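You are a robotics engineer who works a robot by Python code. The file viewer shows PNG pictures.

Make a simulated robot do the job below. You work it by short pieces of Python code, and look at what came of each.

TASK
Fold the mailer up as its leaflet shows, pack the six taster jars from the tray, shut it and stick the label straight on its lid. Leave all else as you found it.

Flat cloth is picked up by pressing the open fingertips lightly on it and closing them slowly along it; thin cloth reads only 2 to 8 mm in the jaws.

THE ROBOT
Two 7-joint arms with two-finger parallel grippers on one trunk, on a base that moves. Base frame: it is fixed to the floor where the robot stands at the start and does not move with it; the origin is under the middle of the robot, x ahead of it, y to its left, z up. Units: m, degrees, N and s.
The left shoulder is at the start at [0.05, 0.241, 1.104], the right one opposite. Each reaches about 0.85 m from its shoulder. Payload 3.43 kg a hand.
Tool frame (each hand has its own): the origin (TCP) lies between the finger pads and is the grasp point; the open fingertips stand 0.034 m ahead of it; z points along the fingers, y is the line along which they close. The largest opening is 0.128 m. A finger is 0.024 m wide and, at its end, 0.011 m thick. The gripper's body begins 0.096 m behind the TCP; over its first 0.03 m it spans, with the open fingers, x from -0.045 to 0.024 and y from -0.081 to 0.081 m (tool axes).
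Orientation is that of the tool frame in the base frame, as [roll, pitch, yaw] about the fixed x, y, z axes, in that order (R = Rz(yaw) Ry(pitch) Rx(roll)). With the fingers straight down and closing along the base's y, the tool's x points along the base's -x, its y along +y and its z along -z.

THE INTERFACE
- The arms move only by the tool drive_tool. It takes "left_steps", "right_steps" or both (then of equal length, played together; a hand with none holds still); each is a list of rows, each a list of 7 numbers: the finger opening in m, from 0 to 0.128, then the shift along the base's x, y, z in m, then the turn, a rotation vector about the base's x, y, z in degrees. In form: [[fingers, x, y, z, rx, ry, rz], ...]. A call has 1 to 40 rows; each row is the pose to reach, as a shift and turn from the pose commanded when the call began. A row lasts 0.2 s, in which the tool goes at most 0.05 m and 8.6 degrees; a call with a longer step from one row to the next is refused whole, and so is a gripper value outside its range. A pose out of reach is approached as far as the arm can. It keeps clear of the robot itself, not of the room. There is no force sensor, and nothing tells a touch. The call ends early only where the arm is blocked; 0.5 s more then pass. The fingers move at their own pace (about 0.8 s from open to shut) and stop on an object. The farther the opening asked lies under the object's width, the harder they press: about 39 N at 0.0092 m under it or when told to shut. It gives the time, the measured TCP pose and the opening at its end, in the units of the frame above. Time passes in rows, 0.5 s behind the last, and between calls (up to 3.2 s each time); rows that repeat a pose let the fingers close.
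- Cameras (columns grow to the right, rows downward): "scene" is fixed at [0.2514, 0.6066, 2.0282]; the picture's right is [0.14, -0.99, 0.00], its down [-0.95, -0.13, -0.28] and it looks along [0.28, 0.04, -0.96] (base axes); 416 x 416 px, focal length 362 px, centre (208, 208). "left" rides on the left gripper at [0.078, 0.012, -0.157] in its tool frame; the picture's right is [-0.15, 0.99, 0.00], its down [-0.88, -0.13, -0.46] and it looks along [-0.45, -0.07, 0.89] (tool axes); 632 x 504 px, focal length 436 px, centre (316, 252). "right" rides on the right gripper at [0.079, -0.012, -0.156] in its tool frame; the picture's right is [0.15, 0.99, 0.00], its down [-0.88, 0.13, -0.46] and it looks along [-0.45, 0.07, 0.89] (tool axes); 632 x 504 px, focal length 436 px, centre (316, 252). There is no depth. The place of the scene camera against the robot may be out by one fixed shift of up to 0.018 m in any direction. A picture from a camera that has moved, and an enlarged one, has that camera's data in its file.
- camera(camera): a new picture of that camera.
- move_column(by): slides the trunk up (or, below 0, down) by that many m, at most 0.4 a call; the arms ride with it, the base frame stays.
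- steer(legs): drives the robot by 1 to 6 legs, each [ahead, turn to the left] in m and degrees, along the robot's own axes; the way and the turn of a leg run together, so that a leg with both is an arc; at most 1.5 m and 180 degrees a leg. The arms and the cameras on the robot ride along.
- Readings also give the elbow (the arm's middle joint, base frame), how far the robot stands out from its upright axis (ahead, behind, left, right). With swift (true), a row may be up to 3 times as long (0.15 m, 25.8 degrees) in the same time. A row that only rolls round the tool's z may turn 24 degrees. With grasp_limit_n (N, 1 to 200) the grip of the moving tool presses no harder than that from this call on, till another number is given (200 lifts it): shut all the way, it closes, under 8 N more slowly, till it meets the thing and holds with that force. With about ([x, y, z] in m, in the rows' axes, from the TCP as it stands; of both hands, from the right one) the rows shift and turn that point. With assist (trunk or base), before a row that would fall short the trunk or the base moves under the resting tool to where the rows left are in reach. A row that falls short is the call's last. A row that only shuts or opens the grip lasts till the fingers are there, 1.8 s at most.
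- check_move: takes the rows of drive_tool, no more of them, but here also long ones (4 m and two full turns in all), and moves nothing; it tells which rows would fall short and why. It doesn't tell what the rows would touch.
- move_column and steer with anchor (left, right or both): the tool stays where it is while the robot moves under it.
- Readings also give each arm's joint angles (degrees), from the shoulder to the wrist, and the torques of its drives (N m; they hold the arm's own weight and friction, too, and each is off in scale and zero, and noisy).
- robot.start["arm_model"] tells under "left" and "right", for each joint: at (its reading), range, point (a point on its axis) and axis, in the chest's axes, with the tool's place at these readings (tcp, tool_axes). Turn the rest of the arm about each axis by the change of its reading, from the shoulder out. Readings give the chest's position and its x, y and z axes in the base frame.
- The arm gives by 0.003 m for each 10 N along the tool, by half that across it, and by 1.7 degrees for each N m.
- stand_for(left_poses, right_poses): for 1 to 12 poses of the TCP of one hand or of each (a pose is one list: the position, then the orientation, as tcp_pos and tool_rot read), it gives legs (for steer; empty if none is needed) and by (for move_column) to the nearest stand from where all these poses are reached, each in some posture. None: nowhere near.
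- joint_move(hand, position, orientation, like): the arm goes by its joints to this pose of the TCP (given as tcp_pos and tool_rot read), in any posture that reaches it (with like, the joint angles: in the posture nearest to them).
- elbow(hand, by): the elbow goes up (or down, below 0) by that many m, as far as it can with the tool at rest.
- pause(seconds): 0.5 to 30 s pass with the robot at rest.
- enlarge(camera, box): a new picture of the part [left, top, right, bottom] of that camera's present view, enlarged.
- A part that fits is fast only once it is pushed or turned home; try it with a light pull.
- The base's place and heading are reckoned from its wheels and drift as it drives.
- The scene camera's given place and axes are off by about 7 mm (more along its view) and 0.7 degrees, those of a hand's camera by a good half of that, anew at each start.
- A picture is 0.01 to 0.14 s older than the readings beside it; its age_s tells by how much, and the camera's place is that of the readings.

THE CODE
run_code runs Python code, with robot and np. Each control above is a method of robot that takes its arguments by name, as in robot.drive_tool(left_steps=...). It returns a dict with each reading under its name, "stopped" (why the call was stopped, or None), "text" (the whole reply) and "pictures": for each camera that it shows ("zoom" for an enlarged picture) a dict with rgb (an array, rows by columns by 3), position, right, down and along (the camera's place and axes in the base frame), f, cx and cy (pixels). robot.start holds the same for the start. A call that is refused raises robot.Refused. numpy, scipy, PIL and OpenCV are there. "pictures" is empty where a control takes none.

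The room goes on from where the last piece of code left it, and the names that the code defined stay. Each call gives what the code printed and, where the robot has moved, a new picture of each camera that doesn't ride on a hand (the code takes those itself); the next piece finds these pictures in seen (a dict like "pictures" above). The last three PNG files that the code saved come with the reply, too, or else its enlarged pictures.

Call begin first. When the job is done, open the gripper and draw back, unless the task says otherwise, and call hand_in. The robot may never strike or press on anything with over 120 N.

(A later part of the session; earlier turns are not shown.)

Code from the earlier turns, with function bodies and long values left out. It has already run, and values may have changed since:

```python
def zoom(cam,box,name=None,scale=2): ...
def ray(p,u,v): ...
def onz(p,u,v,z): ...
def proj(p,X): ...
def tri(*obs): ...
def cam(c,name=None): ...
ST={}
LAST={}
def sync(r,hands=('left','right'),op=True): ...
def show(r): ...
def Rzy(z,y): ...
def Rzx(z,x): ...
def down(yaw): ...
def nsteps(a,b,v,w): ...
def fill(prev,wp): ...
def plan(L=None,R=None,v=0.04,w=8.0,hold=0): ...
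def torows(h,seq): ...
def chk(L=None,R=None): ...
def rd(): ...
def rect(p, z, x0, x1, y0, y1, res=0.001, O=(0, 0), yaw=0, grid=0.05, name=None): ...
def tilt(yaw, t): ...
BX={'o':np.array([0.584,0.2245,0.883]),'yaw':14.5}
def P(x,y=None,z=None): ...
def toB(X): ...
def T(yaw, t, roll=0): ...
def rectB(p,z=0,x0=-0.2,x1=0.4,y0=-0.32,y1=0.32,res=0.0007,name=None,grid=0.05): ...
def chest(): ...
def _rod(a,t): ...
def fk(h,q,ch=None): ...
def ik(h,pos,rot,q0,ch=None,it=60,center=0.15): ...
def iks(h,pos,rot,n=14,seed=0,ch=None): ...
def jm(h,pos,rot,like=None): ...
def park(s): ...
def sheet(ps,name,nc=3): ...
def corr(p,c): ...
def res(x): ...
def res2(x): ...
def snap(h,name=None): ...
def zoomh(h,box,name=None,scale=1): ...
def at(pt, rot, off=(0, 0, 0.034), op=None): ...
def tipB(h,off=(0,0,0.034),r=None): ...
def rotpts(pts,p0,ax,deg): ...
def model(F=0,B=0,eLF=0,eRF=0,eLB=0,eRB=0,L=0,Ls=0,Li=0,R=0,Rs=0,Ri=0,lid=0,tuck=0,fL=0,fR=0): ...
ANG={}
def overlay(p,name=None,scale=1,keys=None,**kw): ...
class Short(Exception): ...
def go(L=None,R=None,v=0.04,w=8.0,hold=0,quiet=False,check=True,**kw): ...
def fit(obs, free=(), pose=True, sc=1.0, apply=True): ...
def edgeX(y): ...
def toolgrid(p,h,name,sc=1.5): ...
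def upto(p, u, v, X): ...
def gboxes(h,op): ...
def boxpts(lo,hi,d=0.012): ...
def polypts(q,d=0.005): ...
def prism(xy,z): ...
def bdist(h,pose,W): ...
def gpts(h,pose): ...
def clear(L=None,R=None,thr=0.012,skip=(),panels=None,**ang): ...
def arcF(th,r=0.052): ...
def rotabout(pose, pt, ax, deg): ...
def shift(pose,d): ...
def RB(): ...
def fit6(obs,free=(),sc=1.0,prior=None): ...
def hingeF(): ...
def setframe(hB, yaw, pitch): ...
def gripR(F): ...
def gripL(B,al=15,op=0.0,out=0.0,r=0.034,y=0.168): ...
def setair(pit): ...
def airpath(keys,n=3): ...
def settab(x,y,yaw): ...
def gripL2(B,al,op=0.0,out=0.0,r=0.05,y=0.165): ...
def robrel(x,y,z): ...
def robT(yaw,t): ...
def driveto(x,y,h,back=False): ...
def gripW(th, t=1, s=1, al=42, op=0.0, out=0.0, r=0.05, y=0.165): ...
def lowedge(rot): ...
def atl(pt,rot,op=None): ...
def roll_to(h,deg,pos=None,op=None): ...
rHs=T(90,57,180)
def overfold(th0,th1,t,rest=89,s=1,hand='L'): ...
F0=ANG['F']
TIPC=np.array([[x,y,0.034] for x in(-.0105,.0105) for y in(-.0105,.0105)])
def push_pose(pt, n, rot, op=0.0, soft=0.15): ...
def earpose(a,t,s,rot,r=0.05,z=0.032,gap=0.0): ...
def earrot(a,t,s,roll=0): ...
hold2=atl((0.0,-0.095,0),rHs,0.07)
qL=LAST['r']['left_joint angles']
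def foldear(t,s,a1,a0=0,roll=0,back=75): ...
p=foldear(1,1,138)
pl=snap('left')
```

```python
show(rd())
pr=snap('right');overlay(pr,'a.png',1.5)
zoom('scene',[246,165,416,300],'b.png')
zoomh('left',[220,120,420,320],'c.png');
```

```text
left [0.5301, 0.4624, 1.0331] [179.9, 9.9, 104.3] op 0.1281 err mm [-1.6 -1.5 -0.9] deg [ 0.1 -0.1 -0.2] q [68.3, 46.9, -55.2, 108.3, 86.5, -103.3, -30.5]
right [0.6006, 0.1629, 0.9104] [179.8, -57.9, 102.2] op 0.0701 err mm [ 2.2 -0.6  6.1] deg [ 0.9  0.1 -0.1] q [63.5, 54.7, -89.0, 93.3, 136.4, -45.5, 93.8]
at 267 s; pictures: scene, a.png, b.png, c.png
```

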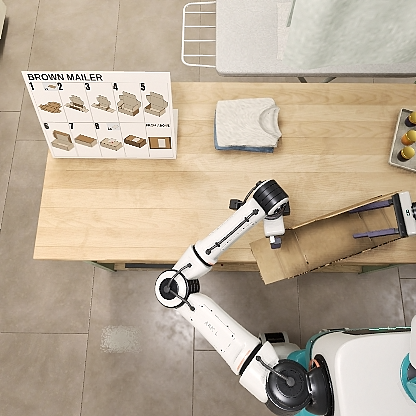

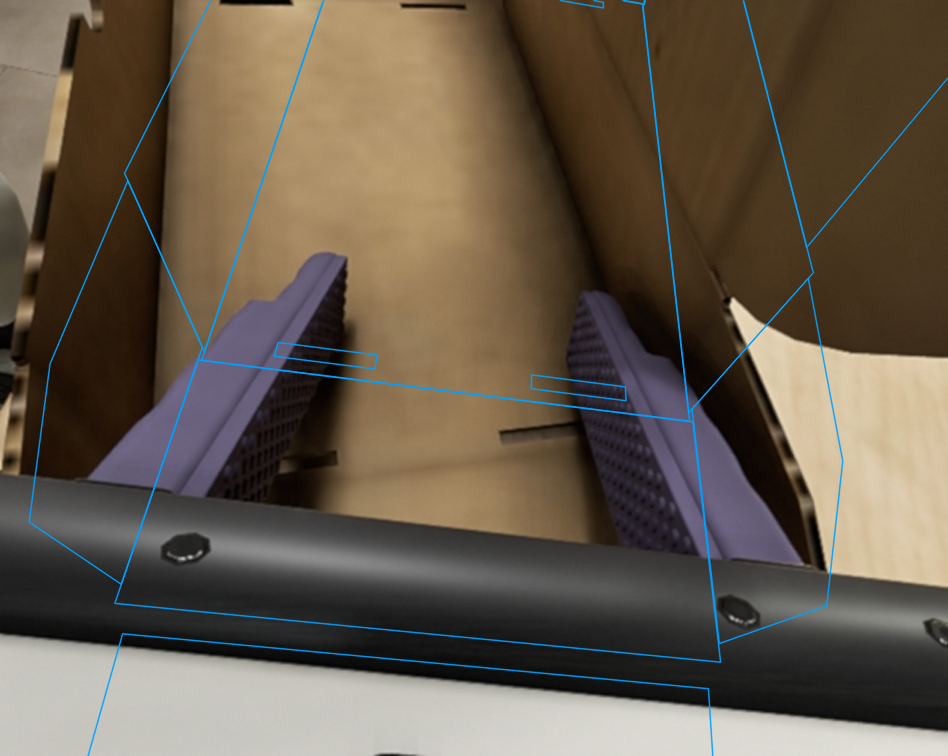

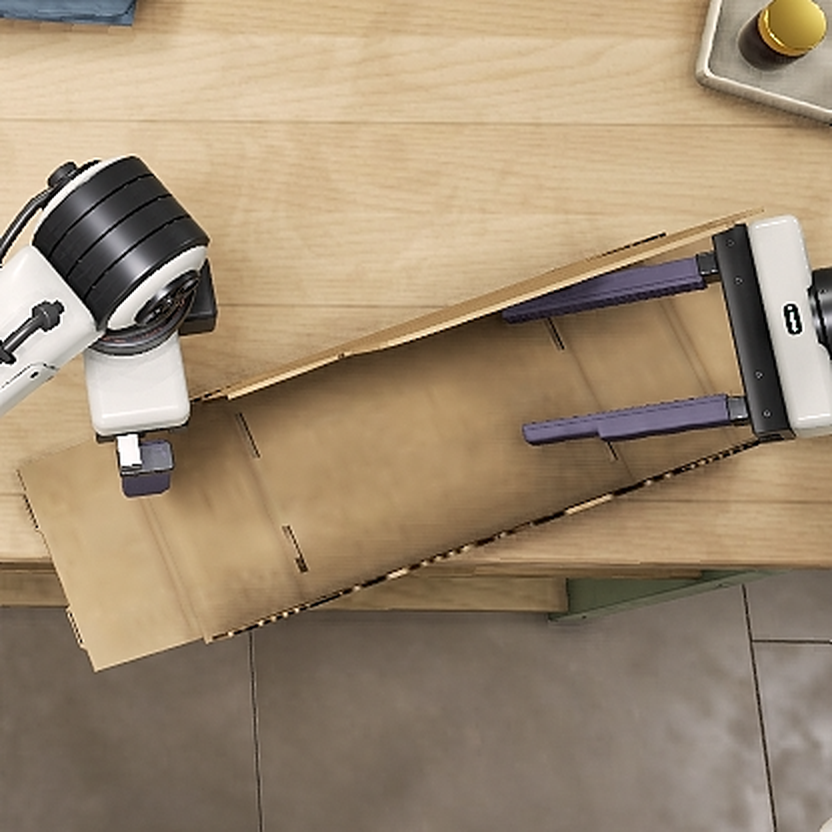

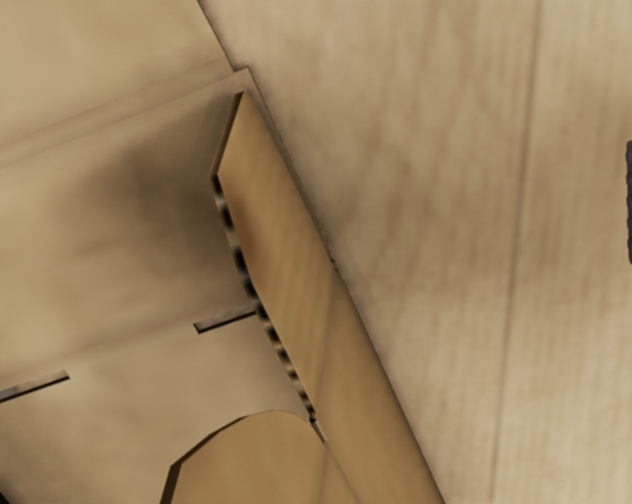

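```python
BX['yaw']+=17;BX['o']=BX['o']+[-0.03,-0.02,0];ANG.update(B=103,eLB=0)
fit([(pl,'LF1',(283,420)),(pl,'LF2',(331,406)),(pl,'LB1',(408,377)),(pl,('Li',3),(80,198)),(pl,('Li',2),(353,75)),(pl,('eLB',2),(420,287)),(pl,('lid',3),(481,443)),(pl,('fL',3),(395,458)),(pr,'RB1',(500,436)),(pr,'RF2',(337,458)),(pl,('eLF',2),(136,393))],free=('F','B','eLB','lid'),sc=1.5)
overlay(pl,'a.png',1.5);overlay(pr,'b.png',1.5)
print(clear(R=ST['right'],L=ST['left']))
```

```text
pose [0.5452 0.2427 0.884 ] 27.25 shift mm [  2.3 -15.7] -2.3 {'F': np.float64(88.2), 'B': np.float64(98.8), 'eLB': np.float64(0.6), 'lid': np.float64(0.4)} res px [1.  1.6 1.7 1.1 1.8 1.1 1.5 0.6 2.  2.8 0. ]
['r.f+-base -5', 'r.f--base -4', 'r.body-eRF -2', 'r.f+-B 8', 'r.F+-B 6', 'r.F+-eRB 6', 'r.f+-R 11', 'r.f+-table -5', 'r.f--table -5']
at 267 s; pictures: a.png, b.png
```

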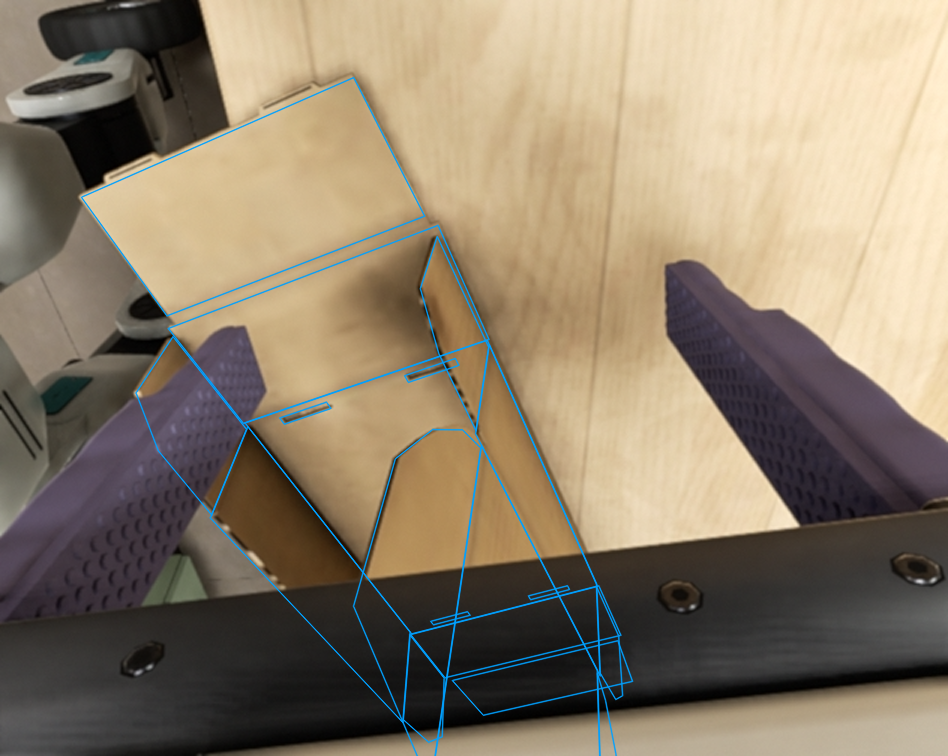

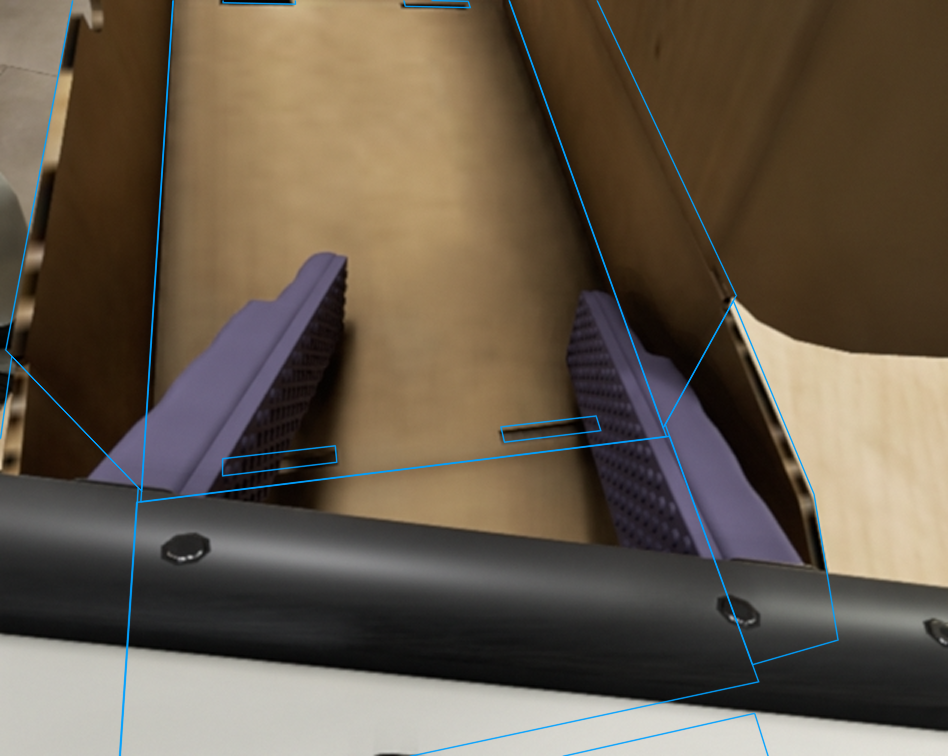

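```python
A0=dict(ANG);B0=dict(BX)
fit([(p,('eLB',1),(262,143)),(p,('eLB',2),(236,395)),(p,'LF1',(28,319)),(p,'LF2',(113,304)),(p,('L',2),(258,106)),(p,('eLB',3),(300,465)),(p,('eLB',0),(390,238))],free=('B','eLB'),sc=1.5)
overlay(p,'a.png',1.5)
ANG.update(A0);BX.update(B0)
```

```text
pose [0.55   0.2501 0.884 ] 27.43 shift mm [4.8 7.4] 0.17 {'B': np.float64(101.6), 'eLB': np.float64(0.4)} res px [5.2 1.5 2.2 3.  2.  5.8 7.5]
at 267 s; pictures: a.png
```

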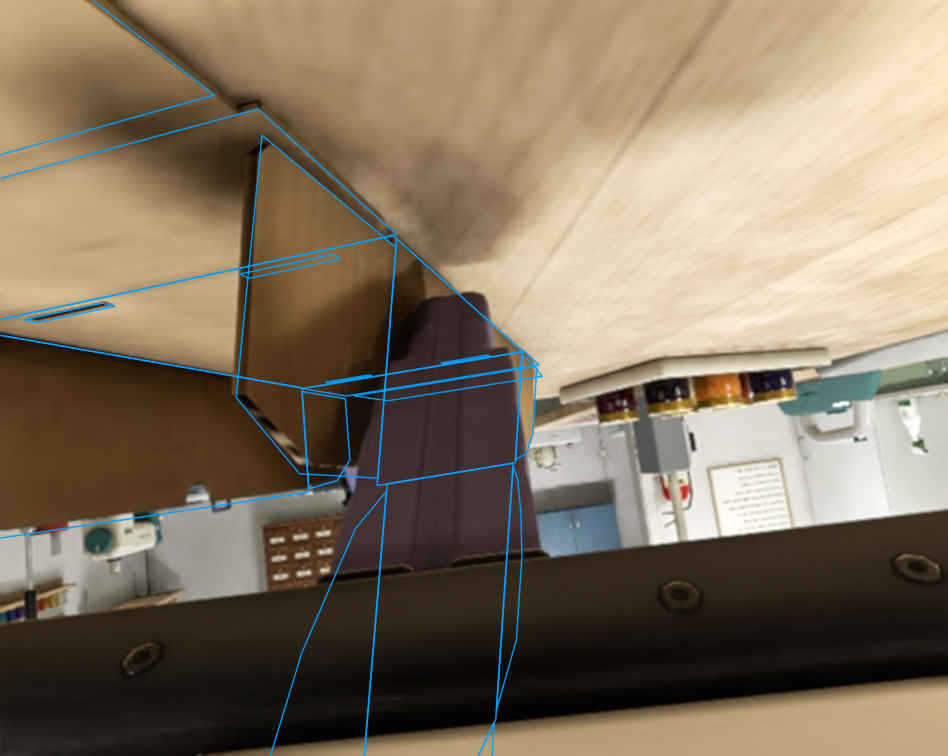

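```python
g=ST['right'];g1=(g[0]+[0,0,0.015],g[1],0.02)
go(R=[(g[0]+[0,0,0.012],g[1],0.07),g1],v=0.008,hold=1,quiet=True)
g2=(g1[0]+RB().apply([0.0,-0.05,0.04]),g[1],0.02);print(clear(R=g2))
g3=(P(-0.02,-0.22,0.15),T(90,40,180),0.03);print(clear(R=g3))
go(R=[g2,g3],v=0.02,quiet=True)
rP=T(90,35,180)
g4=(P(-0.0756,-0.085,0.125),rP,0.03);print(clear(R=g4))
go(R=[g4],quiet=True)
pr=snap('right');overlay(pr,'a.png',1.5);pl=snap('left');overlay(pl,'b.png',1.5);
```

```text
[]
[]
[]
at 272 s; pictures: scene, a.png, b.png
```

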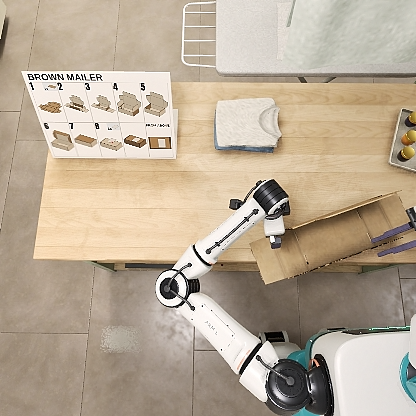

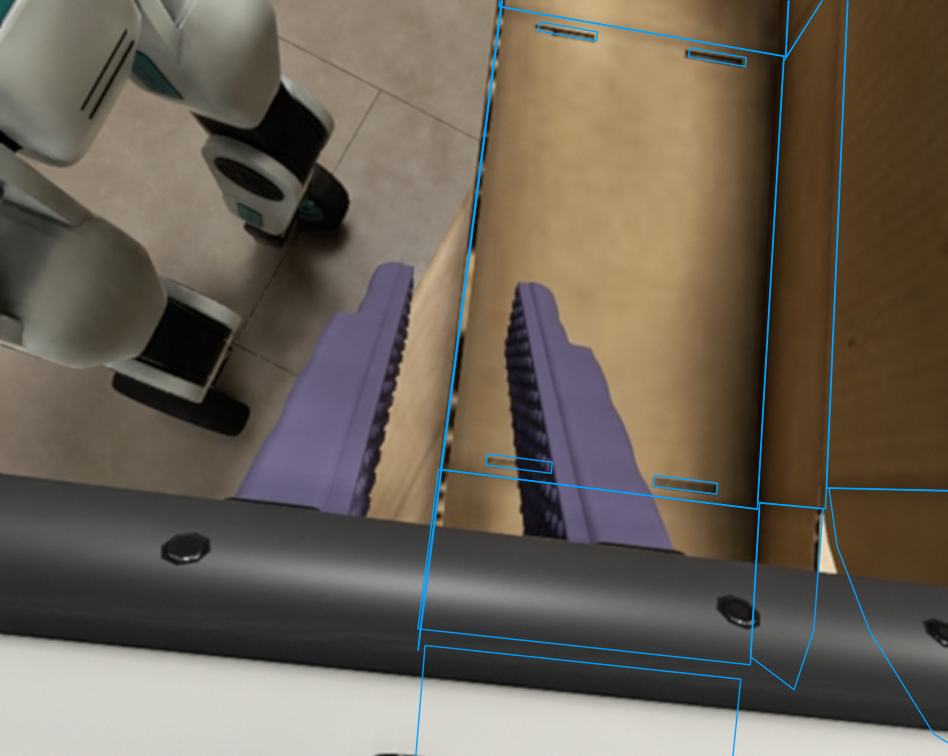

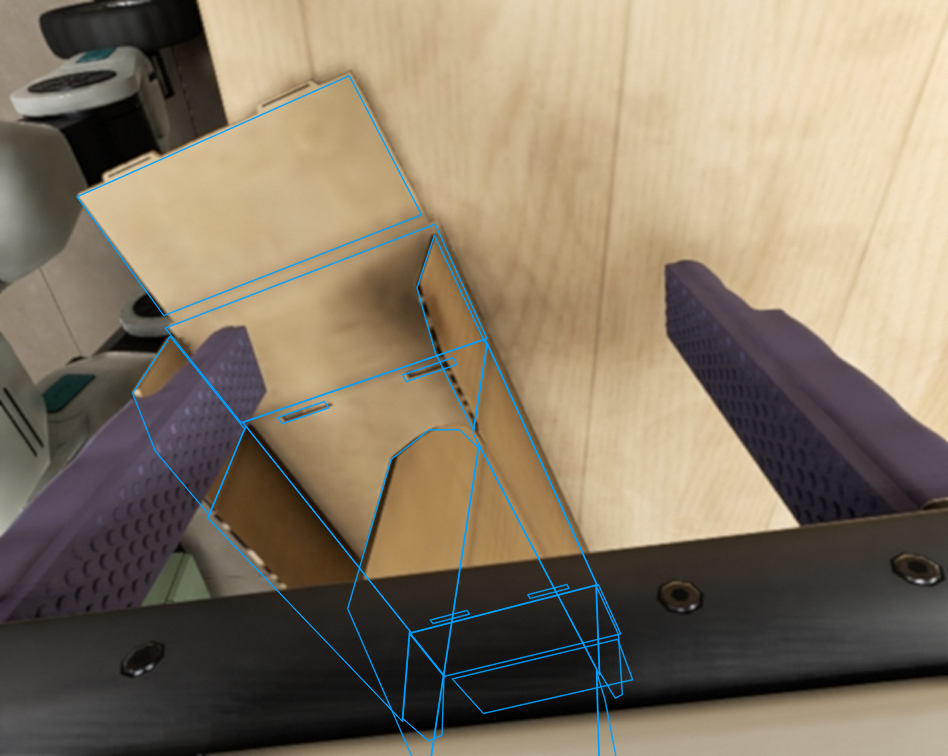

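```python
go(L=[(P(0.0,0.30,0.17),T(-100,25),0.128)],quiet=True)
def relpose(g): return (toB(g[0]),RB().inv()*g[1],g[2])
def abspose(g): return (P(g[0]),RB()*g[1],g[2])
def slide(h,x,y,yaw,n=4,lift=0.0008):
    rel=relpose(ST[h]);o0=BX['o'].copy();y0=BX['yaw'];wp=[]
    for t in np.arange(1,n+1)/n:
        BX['o']=o0*(1-t)+np.array([x,y,o0[2]])*t;BX['yaw']=y0*(1-t)+yaw*t
        wp.append(shift(abspose(rel),(0,0,lift if t<1 else 0)))
    return go(**{h[0].upper():wp},v=0.01,w=3,hold=1,quiet=True)
go(R=[(P(-0.0756,-0.05,0.046),rP,0.03)],v=0.02,quiet=True)
go(R=[(None,None,0.0)],hold=3,quiet=True)
slide('right',0.580,0.295,12)
go(R=[(None,None,0.03)],hold=2,quiet=True)
go(R=[(P(-0.0756,-0.09,0.125),rP,0.03)],v=0.025,quiet=True)
go(L=[(P(-0.01,0.25,0.14),T(-88,32),0.128)],R=[(P(-0.02,-0.17,0.16),T(90,40,180),0.1)],quiet=True)
pr=snap('right');overlay(pr,'a.png',1.5);pl=snap('left');overlay(pl,'b.png',1.5);
```

```text
at 282 s; pictures: scene, a.png, b.png
```

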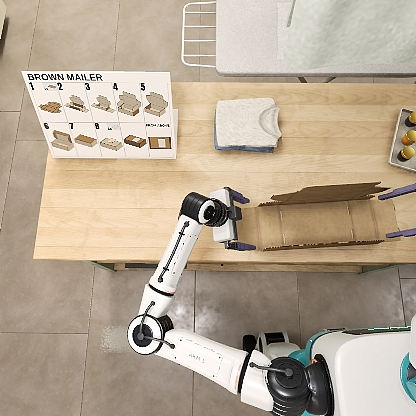

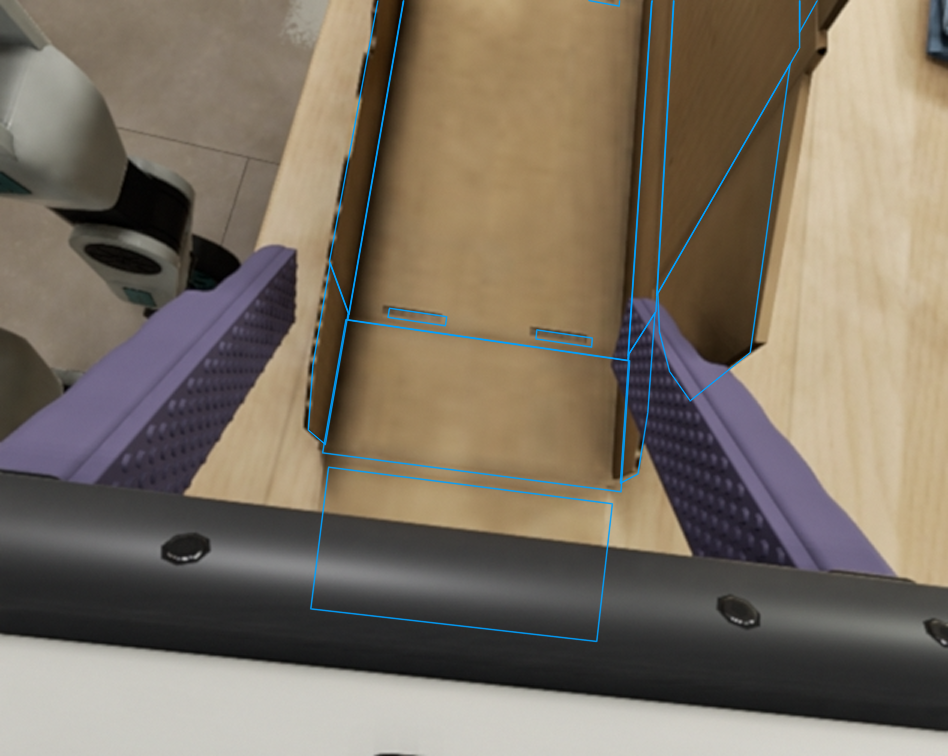

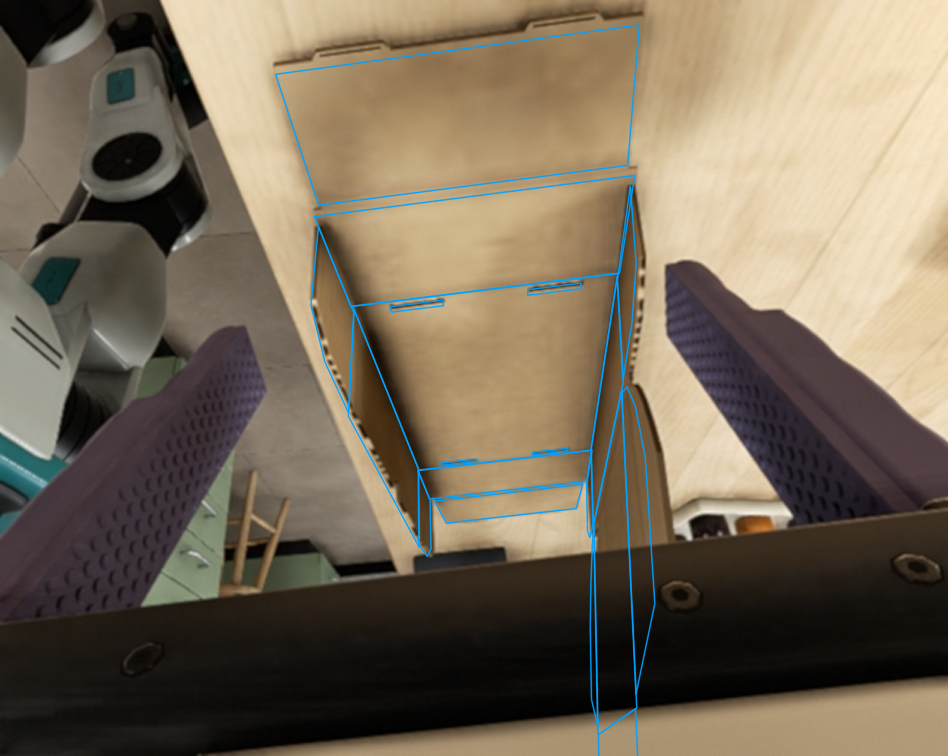

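```python
fit([(pl,'LF1',(390,306)),(pl,'LF2',(444,299)),(pl,'LB1',(528,290)),(pl,'LB2',(583,283)),(pl,('Li',3),(275,68)),(pl,('Li',2),(643,17)),(pl,('eLF',2),(316,301)),(pl,('eLB',2),(642,265)),(pl,'RF1',(444,464)),(pl,'RB2',(569,449)),(pr,'RF1',(384,311)),(pr,'RB2',(590,339))],free=('F','B'),sc=1.5)
ANG.update(eLB=0,lid=0)
def gripE(a,wall,t,s,tl=None,op=0.0,out=0.0,r=0.05,z=0.044):
    ar=np.radians(a);d=np.array([-t*np.sin(ar),s*np.cos(ar),0]);n=np.array([t*np.cos(ar),s*np.sin(ar),0])
    if tl is None: tl=30 if t>0 else 0
    zt=-d*np.sin(np.radians(tl))-np.array([0,0,1])*np.cos(np.radians(tl))
    rot=RB()*Rzx(zt,d*t)
    return rotabout((P(np.array([t*0.074,s*0.1125,z])+r*d+n*0.0009-zt*out),rot,op),(t*0.074,0,0),(0,-t,0),wall-90)
holdR=atl((0.0,-0.10,0),rHs,0.0)
def survey(h,poses,q0=None,**kw):
    q=LAST['r'][h+'_joint angles'] if q0 is None else q0
    for g,ang,skip in poses:
        q,e,er,mg,el=ik(h,g[0],g[1],q)
        o={'L':g,'R':kw.get('other')} if h=='left' else {'R':g,'L':kw.get('other')}
        m=[x for x in clear(**o,skip=skip,**ang) if not(x.startswith(('r.' if h=='left' else 'l.')+'f') and ('base' in x or 'table' in x))]
        print({k:v for k,v in ang.items()},m,np.round(q).astype(int).tolist(),round(e,3))
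survey('left',[(gripE(0,96,1,1,op=0.03,out=0.07),dict(B=96),())]+[(gripE(a,87,1,1),dict(eLB=a,B=87),('eLB',)) for a in(0,20,45,90,115,140)]+[(gripE(94,90,1,1,op=0.025,out=o),dict(eLB=94,B=90),()) for o in(0,0.06)],other=holdR)
survey('left',[(gripE(0,89,-1,1,op=0.03,out=0.07),dict(B=90,eLB=94),())]+[(gripE(a,87,-1,1),dict(eLF=a,F=87,B=90,eLB=94),('eLF',)) for a in(0,20,45,90,115,140)],q0=[95,35,-85,100,95,-95,150],other=holdR)
```

```text
pose [0.5794 0.2969 0.884 ] 11.75 shift mm [-0.6  1.9] -0.25 {'F': np.float64(90.8), 'B': np.float64(97.0)} res px [0.7 1.2 0.3 1.1 0.7 2.1 0.3 3.3 2.8 1.3 3.2 0.7]
{'B': 96} ['r.f+-R 8', 'r.f--R 8'] [62, 53, -56, 90, 96, -80, -60] 0.0
{'eLB': 0, 'B': 87} ['l.box-fL 6', 'l.f+-L 9', 'l.f--L 9', 'l.f+-table 10', 'l.f--table 11', 'r.f+-R 8', 'r.f--R 8'] [64, 42, -66, 76, 98, -79, -62] 0.0
{'eLB': 20, 'B': 87} ['l.box-fL 9', 'l.f+-L 9', 'l.f--L 10', 'l.f+-table 11', 'l.f--table 12', 'r.f+-R 8', 'r.f--R 8'] [61, 51, -67, 94, 90, -68, -33] 0.0
{'eLB': 45, 'B': 87} ['l.f+-L 10', 'l.f--L 11', 'r.f+-R 8', 'r.f--R 8'] [61, 54, -70, 110, 71, -63, 9] 0.0
{'eLB': 90, 'B': 87} ['l.f+-base 12', 'l.f--base 11', 'l.f+-L 11', 'l.f--L 11', 'r.f+-R 8', 'r.f--R 8'] [69, 40, -83, 118, 46, -85, 77] 0.0
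{'eLB': 115, 'B': 87} ['l.f+-base 11', 'l.f--base 11', 'r.f+-R 8', 'r.f--R 8'] [84, 26, -99, 108, 55, -91, 110] 0.0
{'eLB': 140, 'B': 87} ['l.f+-base 11', 'l.f--base 10', 'l.f--B 8', 'l.body-lid -6', 'r.f+-R 8', 'r.f--R 8'] [91, 12, -107, 91, 70, -93, 131] 0.0
{'eLB': 94, 'B': 90} ['l.f+-base 12', 'l.f--base 9', 'l.f--eLB 12', 'l.F--eLB 12', 'l.f+-L 9', 'l.f+-table 11', 'l.f--table 11', 'r.f+-R 8', 'r.f--R 8'] [83, 38, -101, 119, 47, -79, 93] 0.0
{'eLB': 94, 'B': 90} ['r.f+-R 8', 'r.f--R 8'] [90, 39, -99, 127, 54, -85, 96] 0.0
{'B': 90, 'eLB': 94} ['r.f+-R 8', 'r.f--R 8'] [98, 50, -98, 123, 92, -85, 163] 0.0
{'eLF': 0, 'F': 87, 'B': 90, 'eLB': 94} ['l.f+-L 10', 'l.f--L 10', 'l.f+-table 11', 'l.f--table 12', 'r.f+-R 8', 'r.f--R 8'] [76, 50, -88, 123, 75, -87, 163] 0.0
{'eLF': 20, 'F': 87, 'B': 90, 'eLB': 94} ['l.f+-L 10', 'l.f--L 11', 'r.f+-R 8', 'r.f--R 8'] [79, 49, -90, 119, 77, -86, 142] 0.0
{'eLF': 45, 'F': 87, 'B': 90, 'eLB': 94} ['l.f+-L 11', 'l.f--L 12', 'r.f+-R 8', 'r.f--R 8'] [83, 45, -94, 115, 79, -83, 116] 0.0
{'eLF': 90, 'F': 87, 'B': 90, 'eLB': 94} ['r.f+-R 8', 'r.f--R 8'] [86, 38, -97, 109, 81, -81, 73] 0.0
{'eLF': 115, 'F': 87, 'B': 90, 'eLB': 94} ['l.f+-base 12', 'l.f--base 12', 'r.f+-R 8', 'r.f--R 8'] [87, 34, -98, 109, 81, -81, 51] 0.0
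{'eLF': 140, 'F': 87, 'B': 90, 'eLB': 94} ['l.f+-base 11', 'l.f--base 11', 'l.F--F 11', 'r.f+-R 8', 'r.f--R 8'] [87, 31, -99, 110, 81, -81, 30] 0.0
at 282 s; pictures: none, as the robot has not moved
```

```python
def puthold(h,pt,rot,op=0.0,press=0.007,pre=(0,0,0.06)):
    k=h[0].upper();pt=np.array(pt,float)
    go(**{k:[atl(pt+pre,rot,op),atl(pt+[0,0,0.01],rot,op)]},v=0.03,quiet=True)
    go(**{k:[atl(pt-[0,0,press],rot,op)]},v=0.006,quiet=True);print('hold',tipB(h,lowedge(rot)))
puthold('right',(0,-0.10,0),rHs,pre=(0,-0.02,0.07))
KB=dict(tl=38,r=0.052)
go(L=[gripE(0,97,1,1,op=0.03,out=0.075,**KB)],quiet=True)
overlay(snap('left'),'a.png')
go(L=[gripE(0,97,1,1,op=0.03,**KB)],v=0.02,quiet=True)
go(L=[(None,None,0.0)],hold=3,quiet=True)
go(L=[gripE(0,86,1,1,**KB)]+[gripE(a,86,1,1,**KB) for a in(10,20,30,40,50,60)],v=0.01,w=5)
overlay(snap('right'),'b.png',1.5,eLB=60,B=86);overlay(snap('left'),'c.png',eLB=60,B=86);
```

```text
hold [ 0.0012 -0.0989  0.0008]
left [0.5803, 0.4395, 0.9311] [-177.9, 35.1, 163.0] op 0.0023 err mm [-2.7 -0.4  0.1] deg [ 0.1 -0.6  0. ] q [41.6, 52.1, -53.9, 120.5, 48.4, -67.3, 29.7]
right [0.6056, 0.1773, 0.9118] [179.4, -57.6, 102.6] op 0.0 err mm [1.  0.6 7.5] deg [ 0.7 -0.2 -0.1] q [60.0, 52.0, -83.3, 91.7, 131.5, -46.9, 97.5]
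at 292 s; pictures: scene, a.png, b.png, c.png
```

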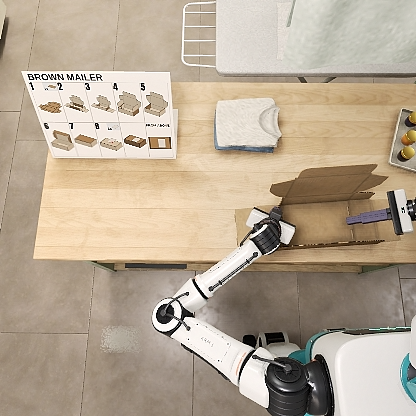

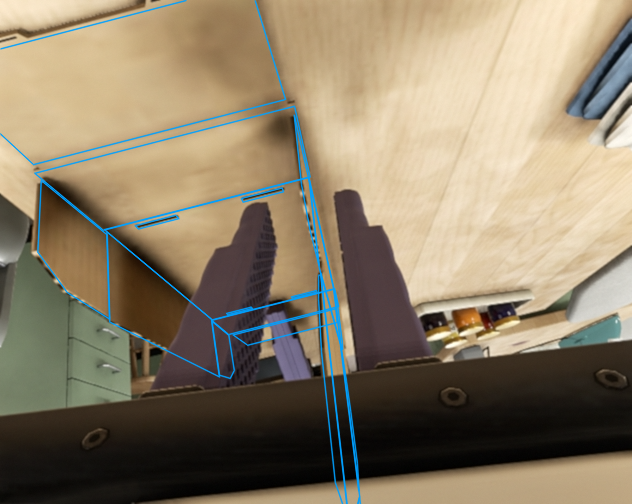

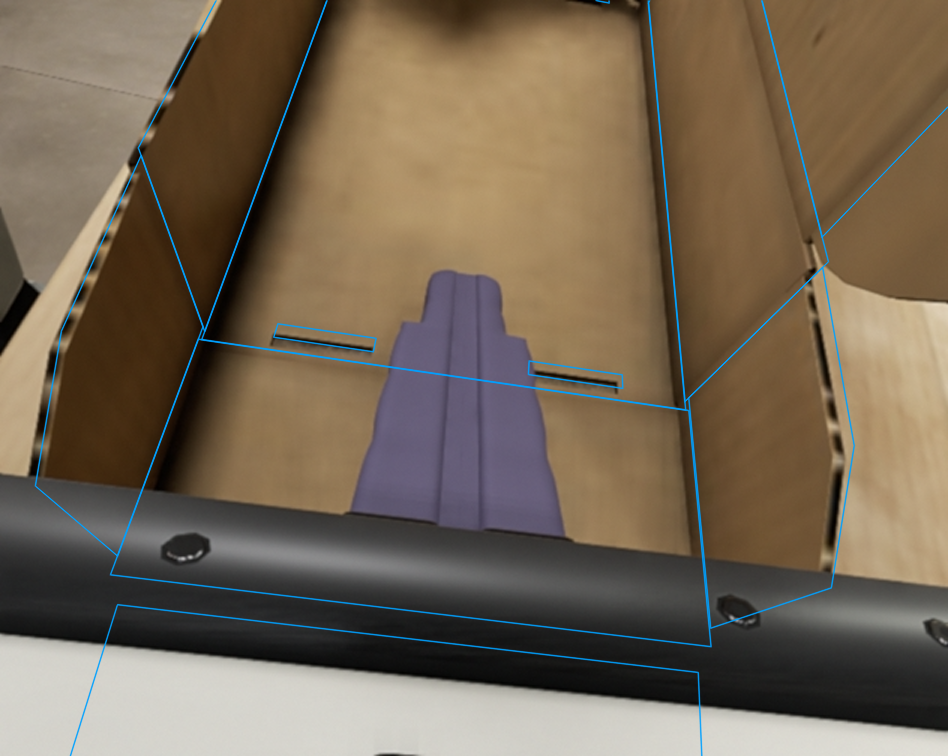

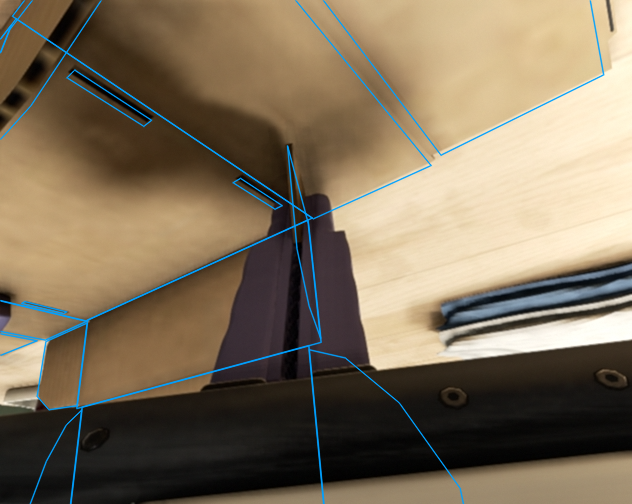

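```python
print(clear(L=gripE(140,86,1,1,**KB),eLB=140,B=86,skip=('eLB',)))
go(L=[gripE(a,86,1,1,**KB) for a in range(70,141,10)],v=0.01,w=5,hold=3)
overlay(snap('left'),'c.png',eLB=140,B=86)
go(L=[gripE(a,w_,1,1,**KB) for a,w_ in((128,87),(116,88),(104,89),(94,89.5))],v=0.012,w=6,quiet=True)
go(L=[(None,None,0.025)],hold=2,quiet=True)
overlay(snap('left'),'a.png',eLB=94,B=89.5)
go(L=[gripE(94,89.5,1,1,op=0.025,out=0.06,**KB)],v=0.02,quiet=True)
ANG.update(eLB=94,B=89.5)
overlay(snap('left'),'b.png',1.5);
```

```text
['l.f--base 12', 'l.f--B 7', 'l.body-lid -0']
left [0.6048, 0.379, 0.9298] [176.6, 36.1, -119.9] op 0.0023 err mm [-1.9  1.6 -0.5] deg [ 0.5 -0.6  0.4] q [68.3, 10.1, -83.9, 90.3, 40.0, -115.6, 121.1]
right [0.6057, 0.1776, 0.9118] [179.3, -57.7, 102.6] op 0.0 err mm [1.1 0.9 7.5] deg [ 0.8 -0.2 -0.2] q [61.3, 52.1, -85.1, 91.6, 132.9, -46.2, 96.6]
at 301 s; pictures: scene, c.png, a.png, b.png
```

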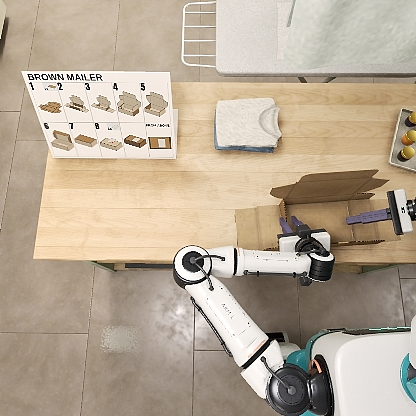

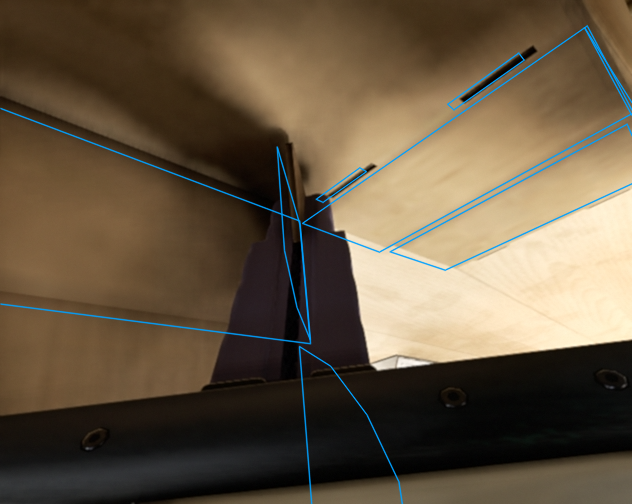

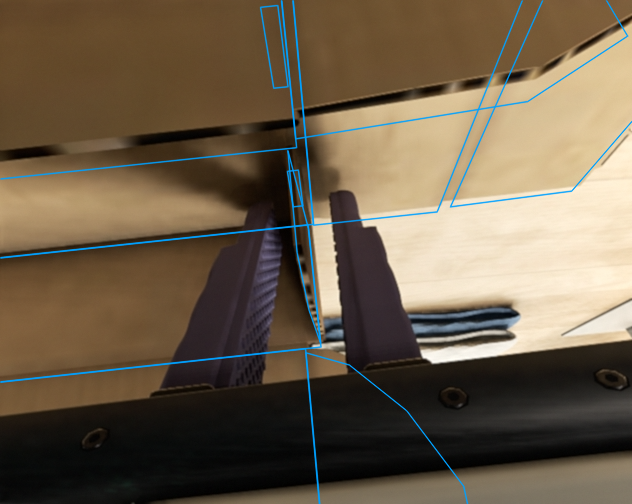

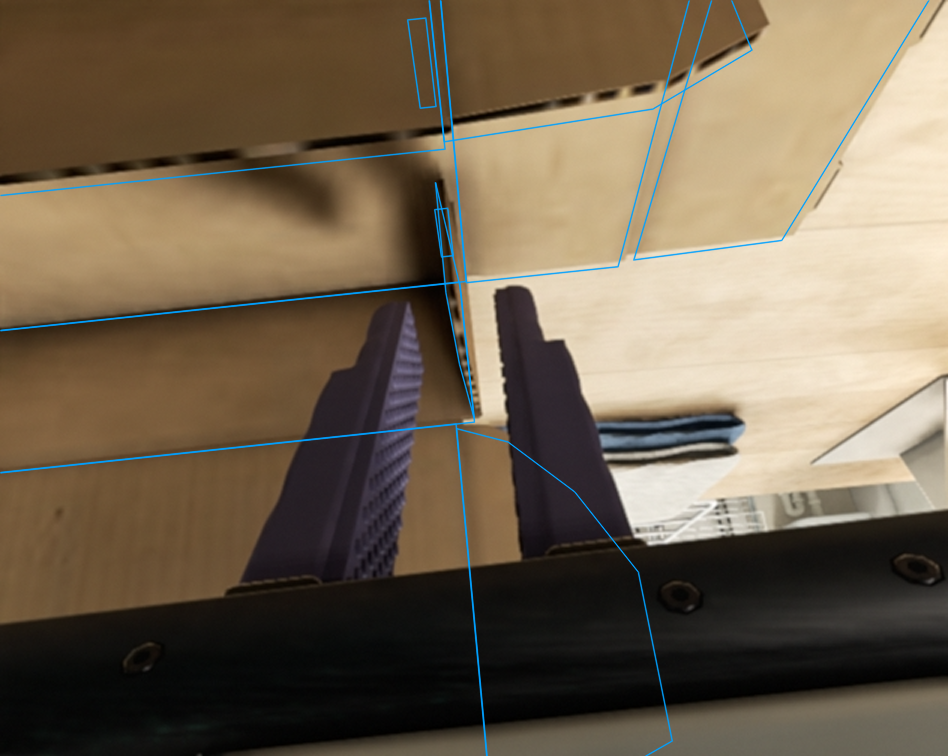

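```python
go(L=[(P(-0.05,0.14,0.13),T(20,12),0.025),gripE(20,90,-1,1,op=0.03,out=0.085),gripE(0,90,-1,1,op=0.03,out=0.075)])
pl=snap('left');overlay(pl,'a.png',1.5);
```

```text
left [0.4695, 0.4409, 1.0019] [180.0, 0.0, -78.4] op 0.0301 err mm [-3.5  0.1 -1.1] deg [-0.   0.  -0.1] q [83.4, 49.6, -81.1, 121.9, 88.5, -95.5, 161.9]
right [0.6056, 0.1775, 0.9118] [179.4, -57.8, 102.5] op 0.0 err mm [1.  0.8 7.5] deg [ 0.9 -0.1 -0.2] q [61.1, 52.0, -85.1, 91.5, 132.9, -46.2, 96.4]
at 304 s; pictures: scene, a.png
```

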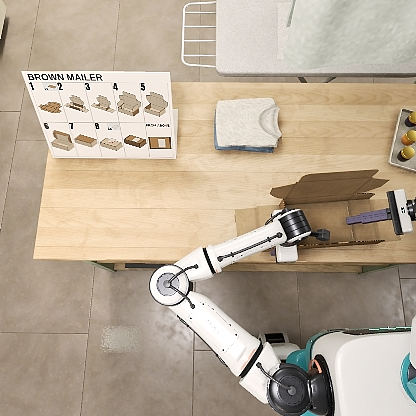

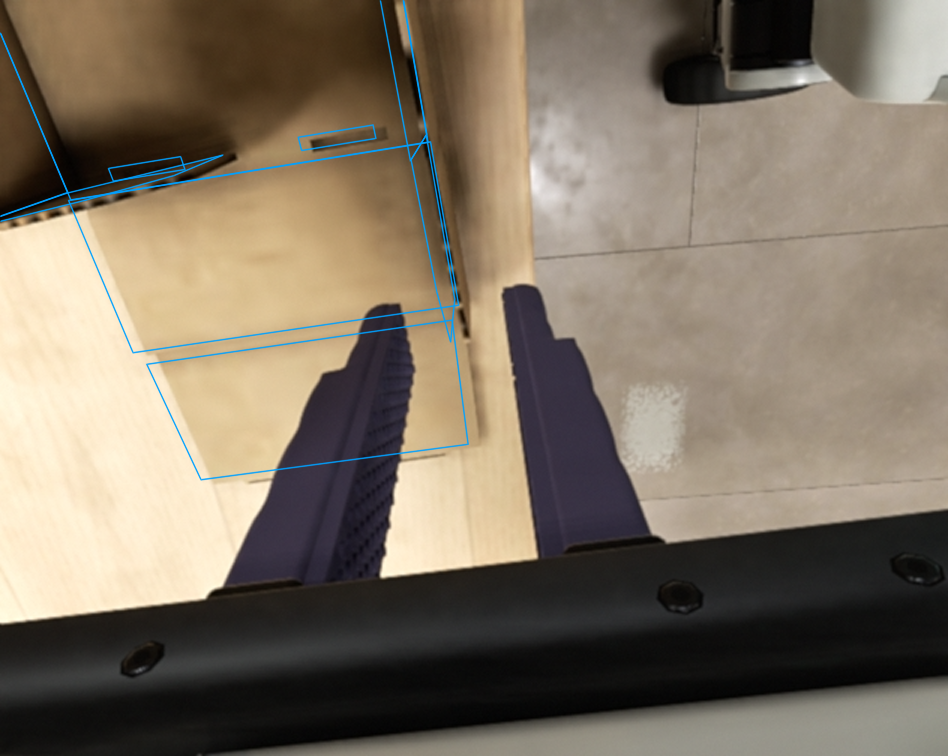

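```python
fit([(pl,'LF2',(311,144)),(pl,'LF1',(386,133)),(pl,('Li',2),(211,481)),(pl,('Li',3),(480,446)),(pl,('eLF',2),(467,337)),(pl,('eLB',1),(235,155))],free=('F',),sc=1.5)
F0=ANG['F']
go(L=[gripE(0,F0,-1,1,op=0.03)],v=0.02,quiet=True)
go(L=[(None,None,0.0)],hold=3,quiet=True)
go(L=[gripE(0,86,-1,1)]+[gripE(a,86,-1,1) for a in range(10,141,10)],v=0.01,w=5,hold=3)
overlay(snap('left'),'c.png',eLF=140,F=86)
go(L=[gripE(a,w_,-1,1) for a,w_ in((128,87),(116,88),(104,89),(94,90))],v=0.012,w=6,quiet=True)
go(L=[(None,None,0.02)],hold=2,quiet=True)
go(L=[gripE(94,90,-1,1,op=0.02,out=0.07)],v=0.02,quiet=True)
ANG.update(eLF=94,F=89)
go(L=[(P(-0.02,0.20,0.14),T(-75,15),0.128)],quiet=True)
pl=snap('left');overlay(pl,'b.png',1.5);
```

```text
pose [0.5755 0.2969 0.884 ] 12.08 shift mm [-3.9  0. ] 0.34 {'F': np.float64(89.1)} res px [0.2 1.2 0.8 1.8 2.2 0.6]
left [0.5172, 0.36, 0.9309] [176.5, 2.7, 142.4] op 0.0022 err mm [ 0.6 -0.8  0.7] deg [ 0.3 -0.4  0.4] q [84.8, 32.0, -95.9, 112.7, 78.2, -83.3, 32.6]
right [0.6066, 0.1769, 0.9116] [179.4, -57.8, 102.5] op 0.0 err mm [2.  0.2 7.3] deg [ 0.9 -0.1 -0.2] q [61.5, 52.2, -85.1, 91.8, 132.8, -46.3, 96.9]
at 321 s; pictures: scene, c.png, b.png
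```

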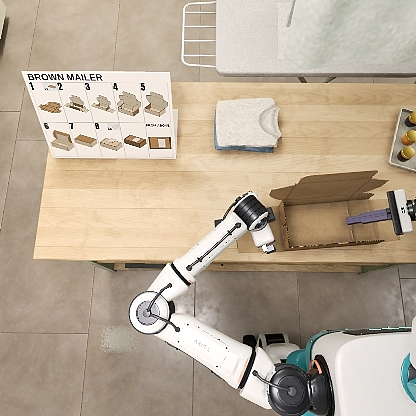

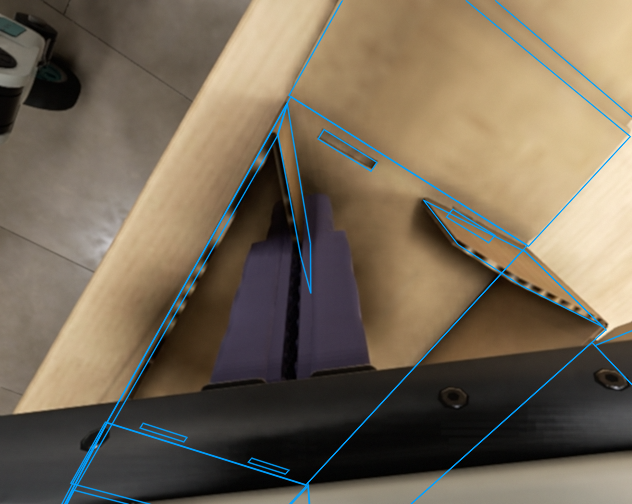

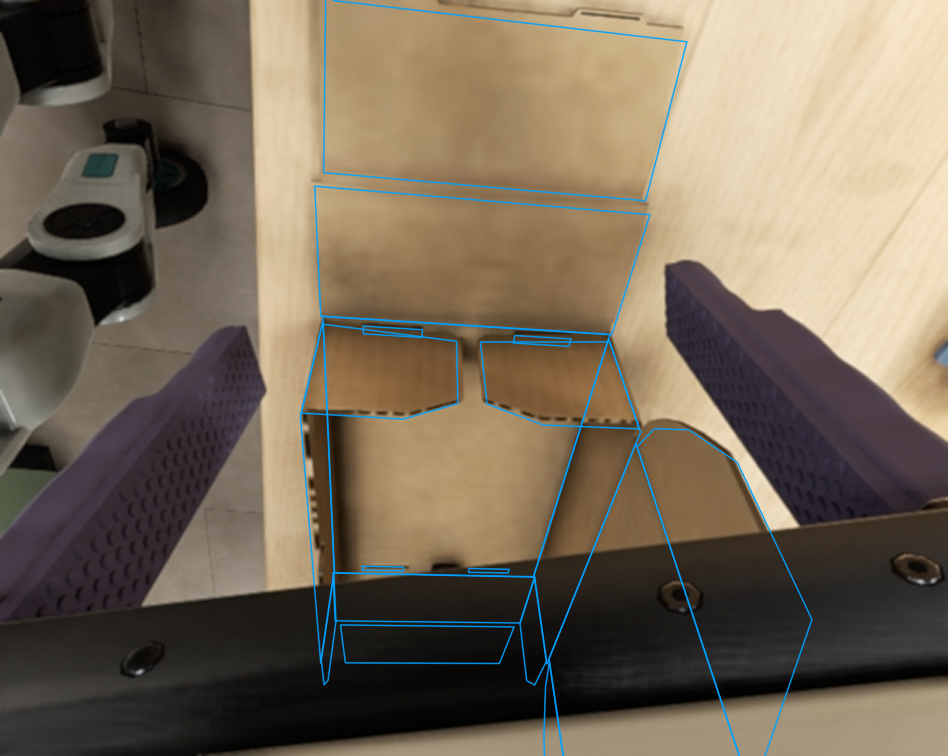

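```python
puthold('left',(0,0.155,0),T(-90,35),pre=(0,0.02,0.06))
go(R=[atl((0,-0.10,0.012),rHs),atl((0,-0.15,0.06),rHs),(P(-0.05,-0.25,0.17),T(90,35,180),0.03)],v=0.025,quiet=True)
go(R=roll_to('right',-90),quiet=True);go(R=roll_to('right',-90),quiet=True)
go(R=[(P(-0.01,-0.22,0.14),T(88,28),0.128)])
pr=snap('right');overlay(pr,'b.png',1.5);
```

```text
hold [-0.0026  0.1555 -0.0006]
left [0.538, 0.4592, 0.9171] [179.7, 35.2, 101.9] op 0.0001 err mm [-2.8  0.   6.2] deg [-0.1 -0.3 -0. ] q [66.1, 60.3, -81.0, 99.8, 107.0, -59.6, -60.8]
right [0.612, 0.0808, 1.0233] [179.7, 27.8, -80.0] op 0.128 err mm [ 0.2  1.1 -0.7] deg [-0.2  0.2  0.1] q [76.7, 60.4, -72.9, 106.6, 104.7, -77.0, -44.6]
at 333 s; pictures: scene, b.png
```

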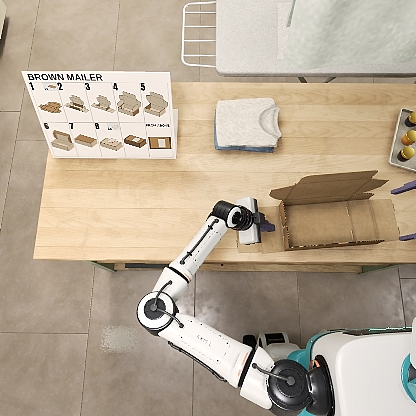

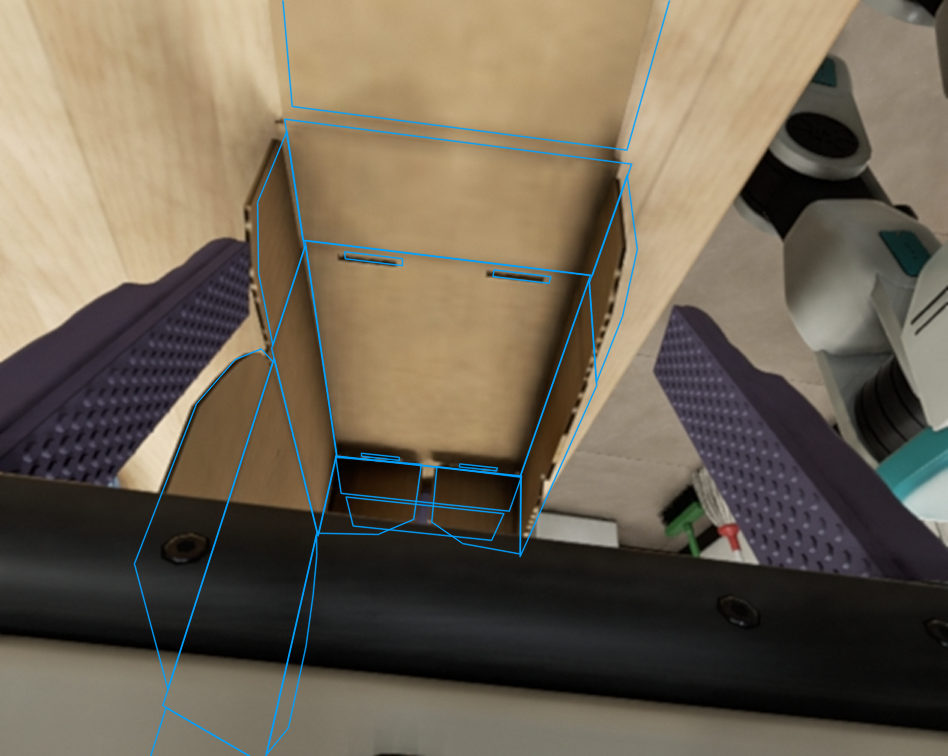

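```python
fit([(pr,'RB2',(339,257)),(pr,'RB1',(399,262)),(pr,'RF2',(488,273)),(pr,'RF1',(546,280)),(pr,('eRB',2),(249,207)),(pr,('eRF',2),(622,250)),(pr,('R',2),(277,121)),(pr,('R',3),(622,164)),(pr,('eRB',3),(253,268)),(pr,('lid',0),(272,362))],free=('F','B'),sc=1.5)
B0_=ANG['B']
survey('right',[(gripE(0,B0_,1,-1,op=0.03,out=0.07,**KB),{},())]+[(gripE(a,86,1,-1,**KB),dict(eRB=a,B=86),('eRB',)) for a in(0,20,45,90,115,140)],other=ST['left'])
```

```text
pose [0.5773 0.2982 0.884 ] 12.54 shift mm [1.8 1.2] 0.46 {'F': np.float64(92.0), 'B': np.float64(90.2)} res px [0.6 1.5 0.3 1.  2.1 1.4 0.1 1.2 4.5 1.9]
{} ['l.f+-L -5', 'l.f--L -5'] [69, 47, -68, 80, 109, -76, -65] 0.0
{'eRB': 0, 'B': 86} ['l.f+-L -5', 'l.f--L -5', 'r.f+-R 11', 'r.f--R 11', 'r.f--table 12'] [64, 38, -67, 73, 105, -74, -64] 0.0
{'eRB': 20, 'B': 86} ['l.f+-L -5', 'l.f--L -5', 'r.f+-R 11', 'r.f--R 11'] [59, 48, -68, 93, 93, -60, -34] 0.0
{'eRB': 45, 'B': 86} ['l.f+-L -5', 'l.f--L -5', 'r.f--R 12'] [58, 51, -71, 112, 64, -56, 14] 0.0
{'eRB': 90, 'B': 86} ['l.f+-L -5', 'l.f--L -5'] [65, 32, -84, 118, 34, -89, 82] 0.0
{'eRB': 115, 'B': 86} ['l.f+-L -5', 'l.f--L -5'] [83, 15, -103, 104, 50, -95, 117] 0.0
{'eRB': 140, 'B': 86} ['l.f+-L -5', 'l.f--L -5', 'r.f+-base 12', 'r.f+-B 7', 'r.body-lid -0'] [90, -1, -110, 82, 69, -97, 133] 0.0
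at 333 s; pictures: none, as the robot has not moved
```

```python
go(R=[gripE(0,B0_,1,-1,op=0.03,out=0.075,**KB)],quiet=True)
overlay(snap('right'),'a.png')
go(R=[gripE(0,B0_,1,-1,op=0.03,**KB)],v=0.02,quiet=True)
go(R=[(None,None,0.0)],hold=3,quiet=True)
go(R=[gripE(0,86,1,-1,**KB)]+[gripE(a,86,1,-1,**KB) for a in range(10,141,10)],v=0.01,w=5,hold=3)
overlay(snap('right'),'c.png',eRB=140,B=86)
go(R=[gripE(a,w_,1,-1,**KB) for a,w_ in((128,87),(116,88),(104,89),(94,89.5))],v=0.012,w=6,quiet=True)
go(R=[(None,None,0.025)],hold=2,quiet=True)
go(R=[gripE(94,89.5,1,-1,op=0.025,out=0.06,**KB)],v=0.02,quiet=True)
ANG.update(eRB=94,B=89.5)
go(R=[(P(-0.05,-0.14,0.13),T(-20,12),0.025),gripE(20,90,-1,-1,op=0.03,out=0.085),gripE(0,90,-1,-1,op=0.03,out=0.075)])
pr=snap('right');overlay(pr,'b.png',1.5);
```

```text
left [0.5421, 0.4571, 0.9158] [179.2, 35.7, 101.7] op 0.0001 err mm [ 1.3 -2.1  4.9] deg [-0.6 -0.8  0.1] q [67.5, 60.4, -82.4, 100.1, 107.8, -58.7, -60.9]
right [0.6335, 0.2381, 0.9308] [-176.0, 35.4, 145.2] op 0.0018 err mm [-1.7  2.1  0.5] deg [-0.2  0.1  0.3] q [72.7, 1.2, -88.3, 81.9, 45.6, -112.8, 123.0]
left [0.5424, 0.4573, 0.9158] [179.1, 35.7, 101.7] op 0.0001 err mm [ 1.6 -1.9  4.9] deg [-0.5 -0.9  0.1] q [67.1, 60.4, -82.2, 100.0, 107.6, -58.6, -61.0]
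right [0.5406, 0.1229, 1.003] [179.7, -0.2, 103.0] op 0.03 err mm [ 1.1 -0.4 -0. ] deg [ 0.3 -0.2  0.5] q [83.3, 40.2, -80.5, 118.7, 87.9, -96.8, 166.7]
at 353 s; pictures: scene, a.png, c.png, b.png
```

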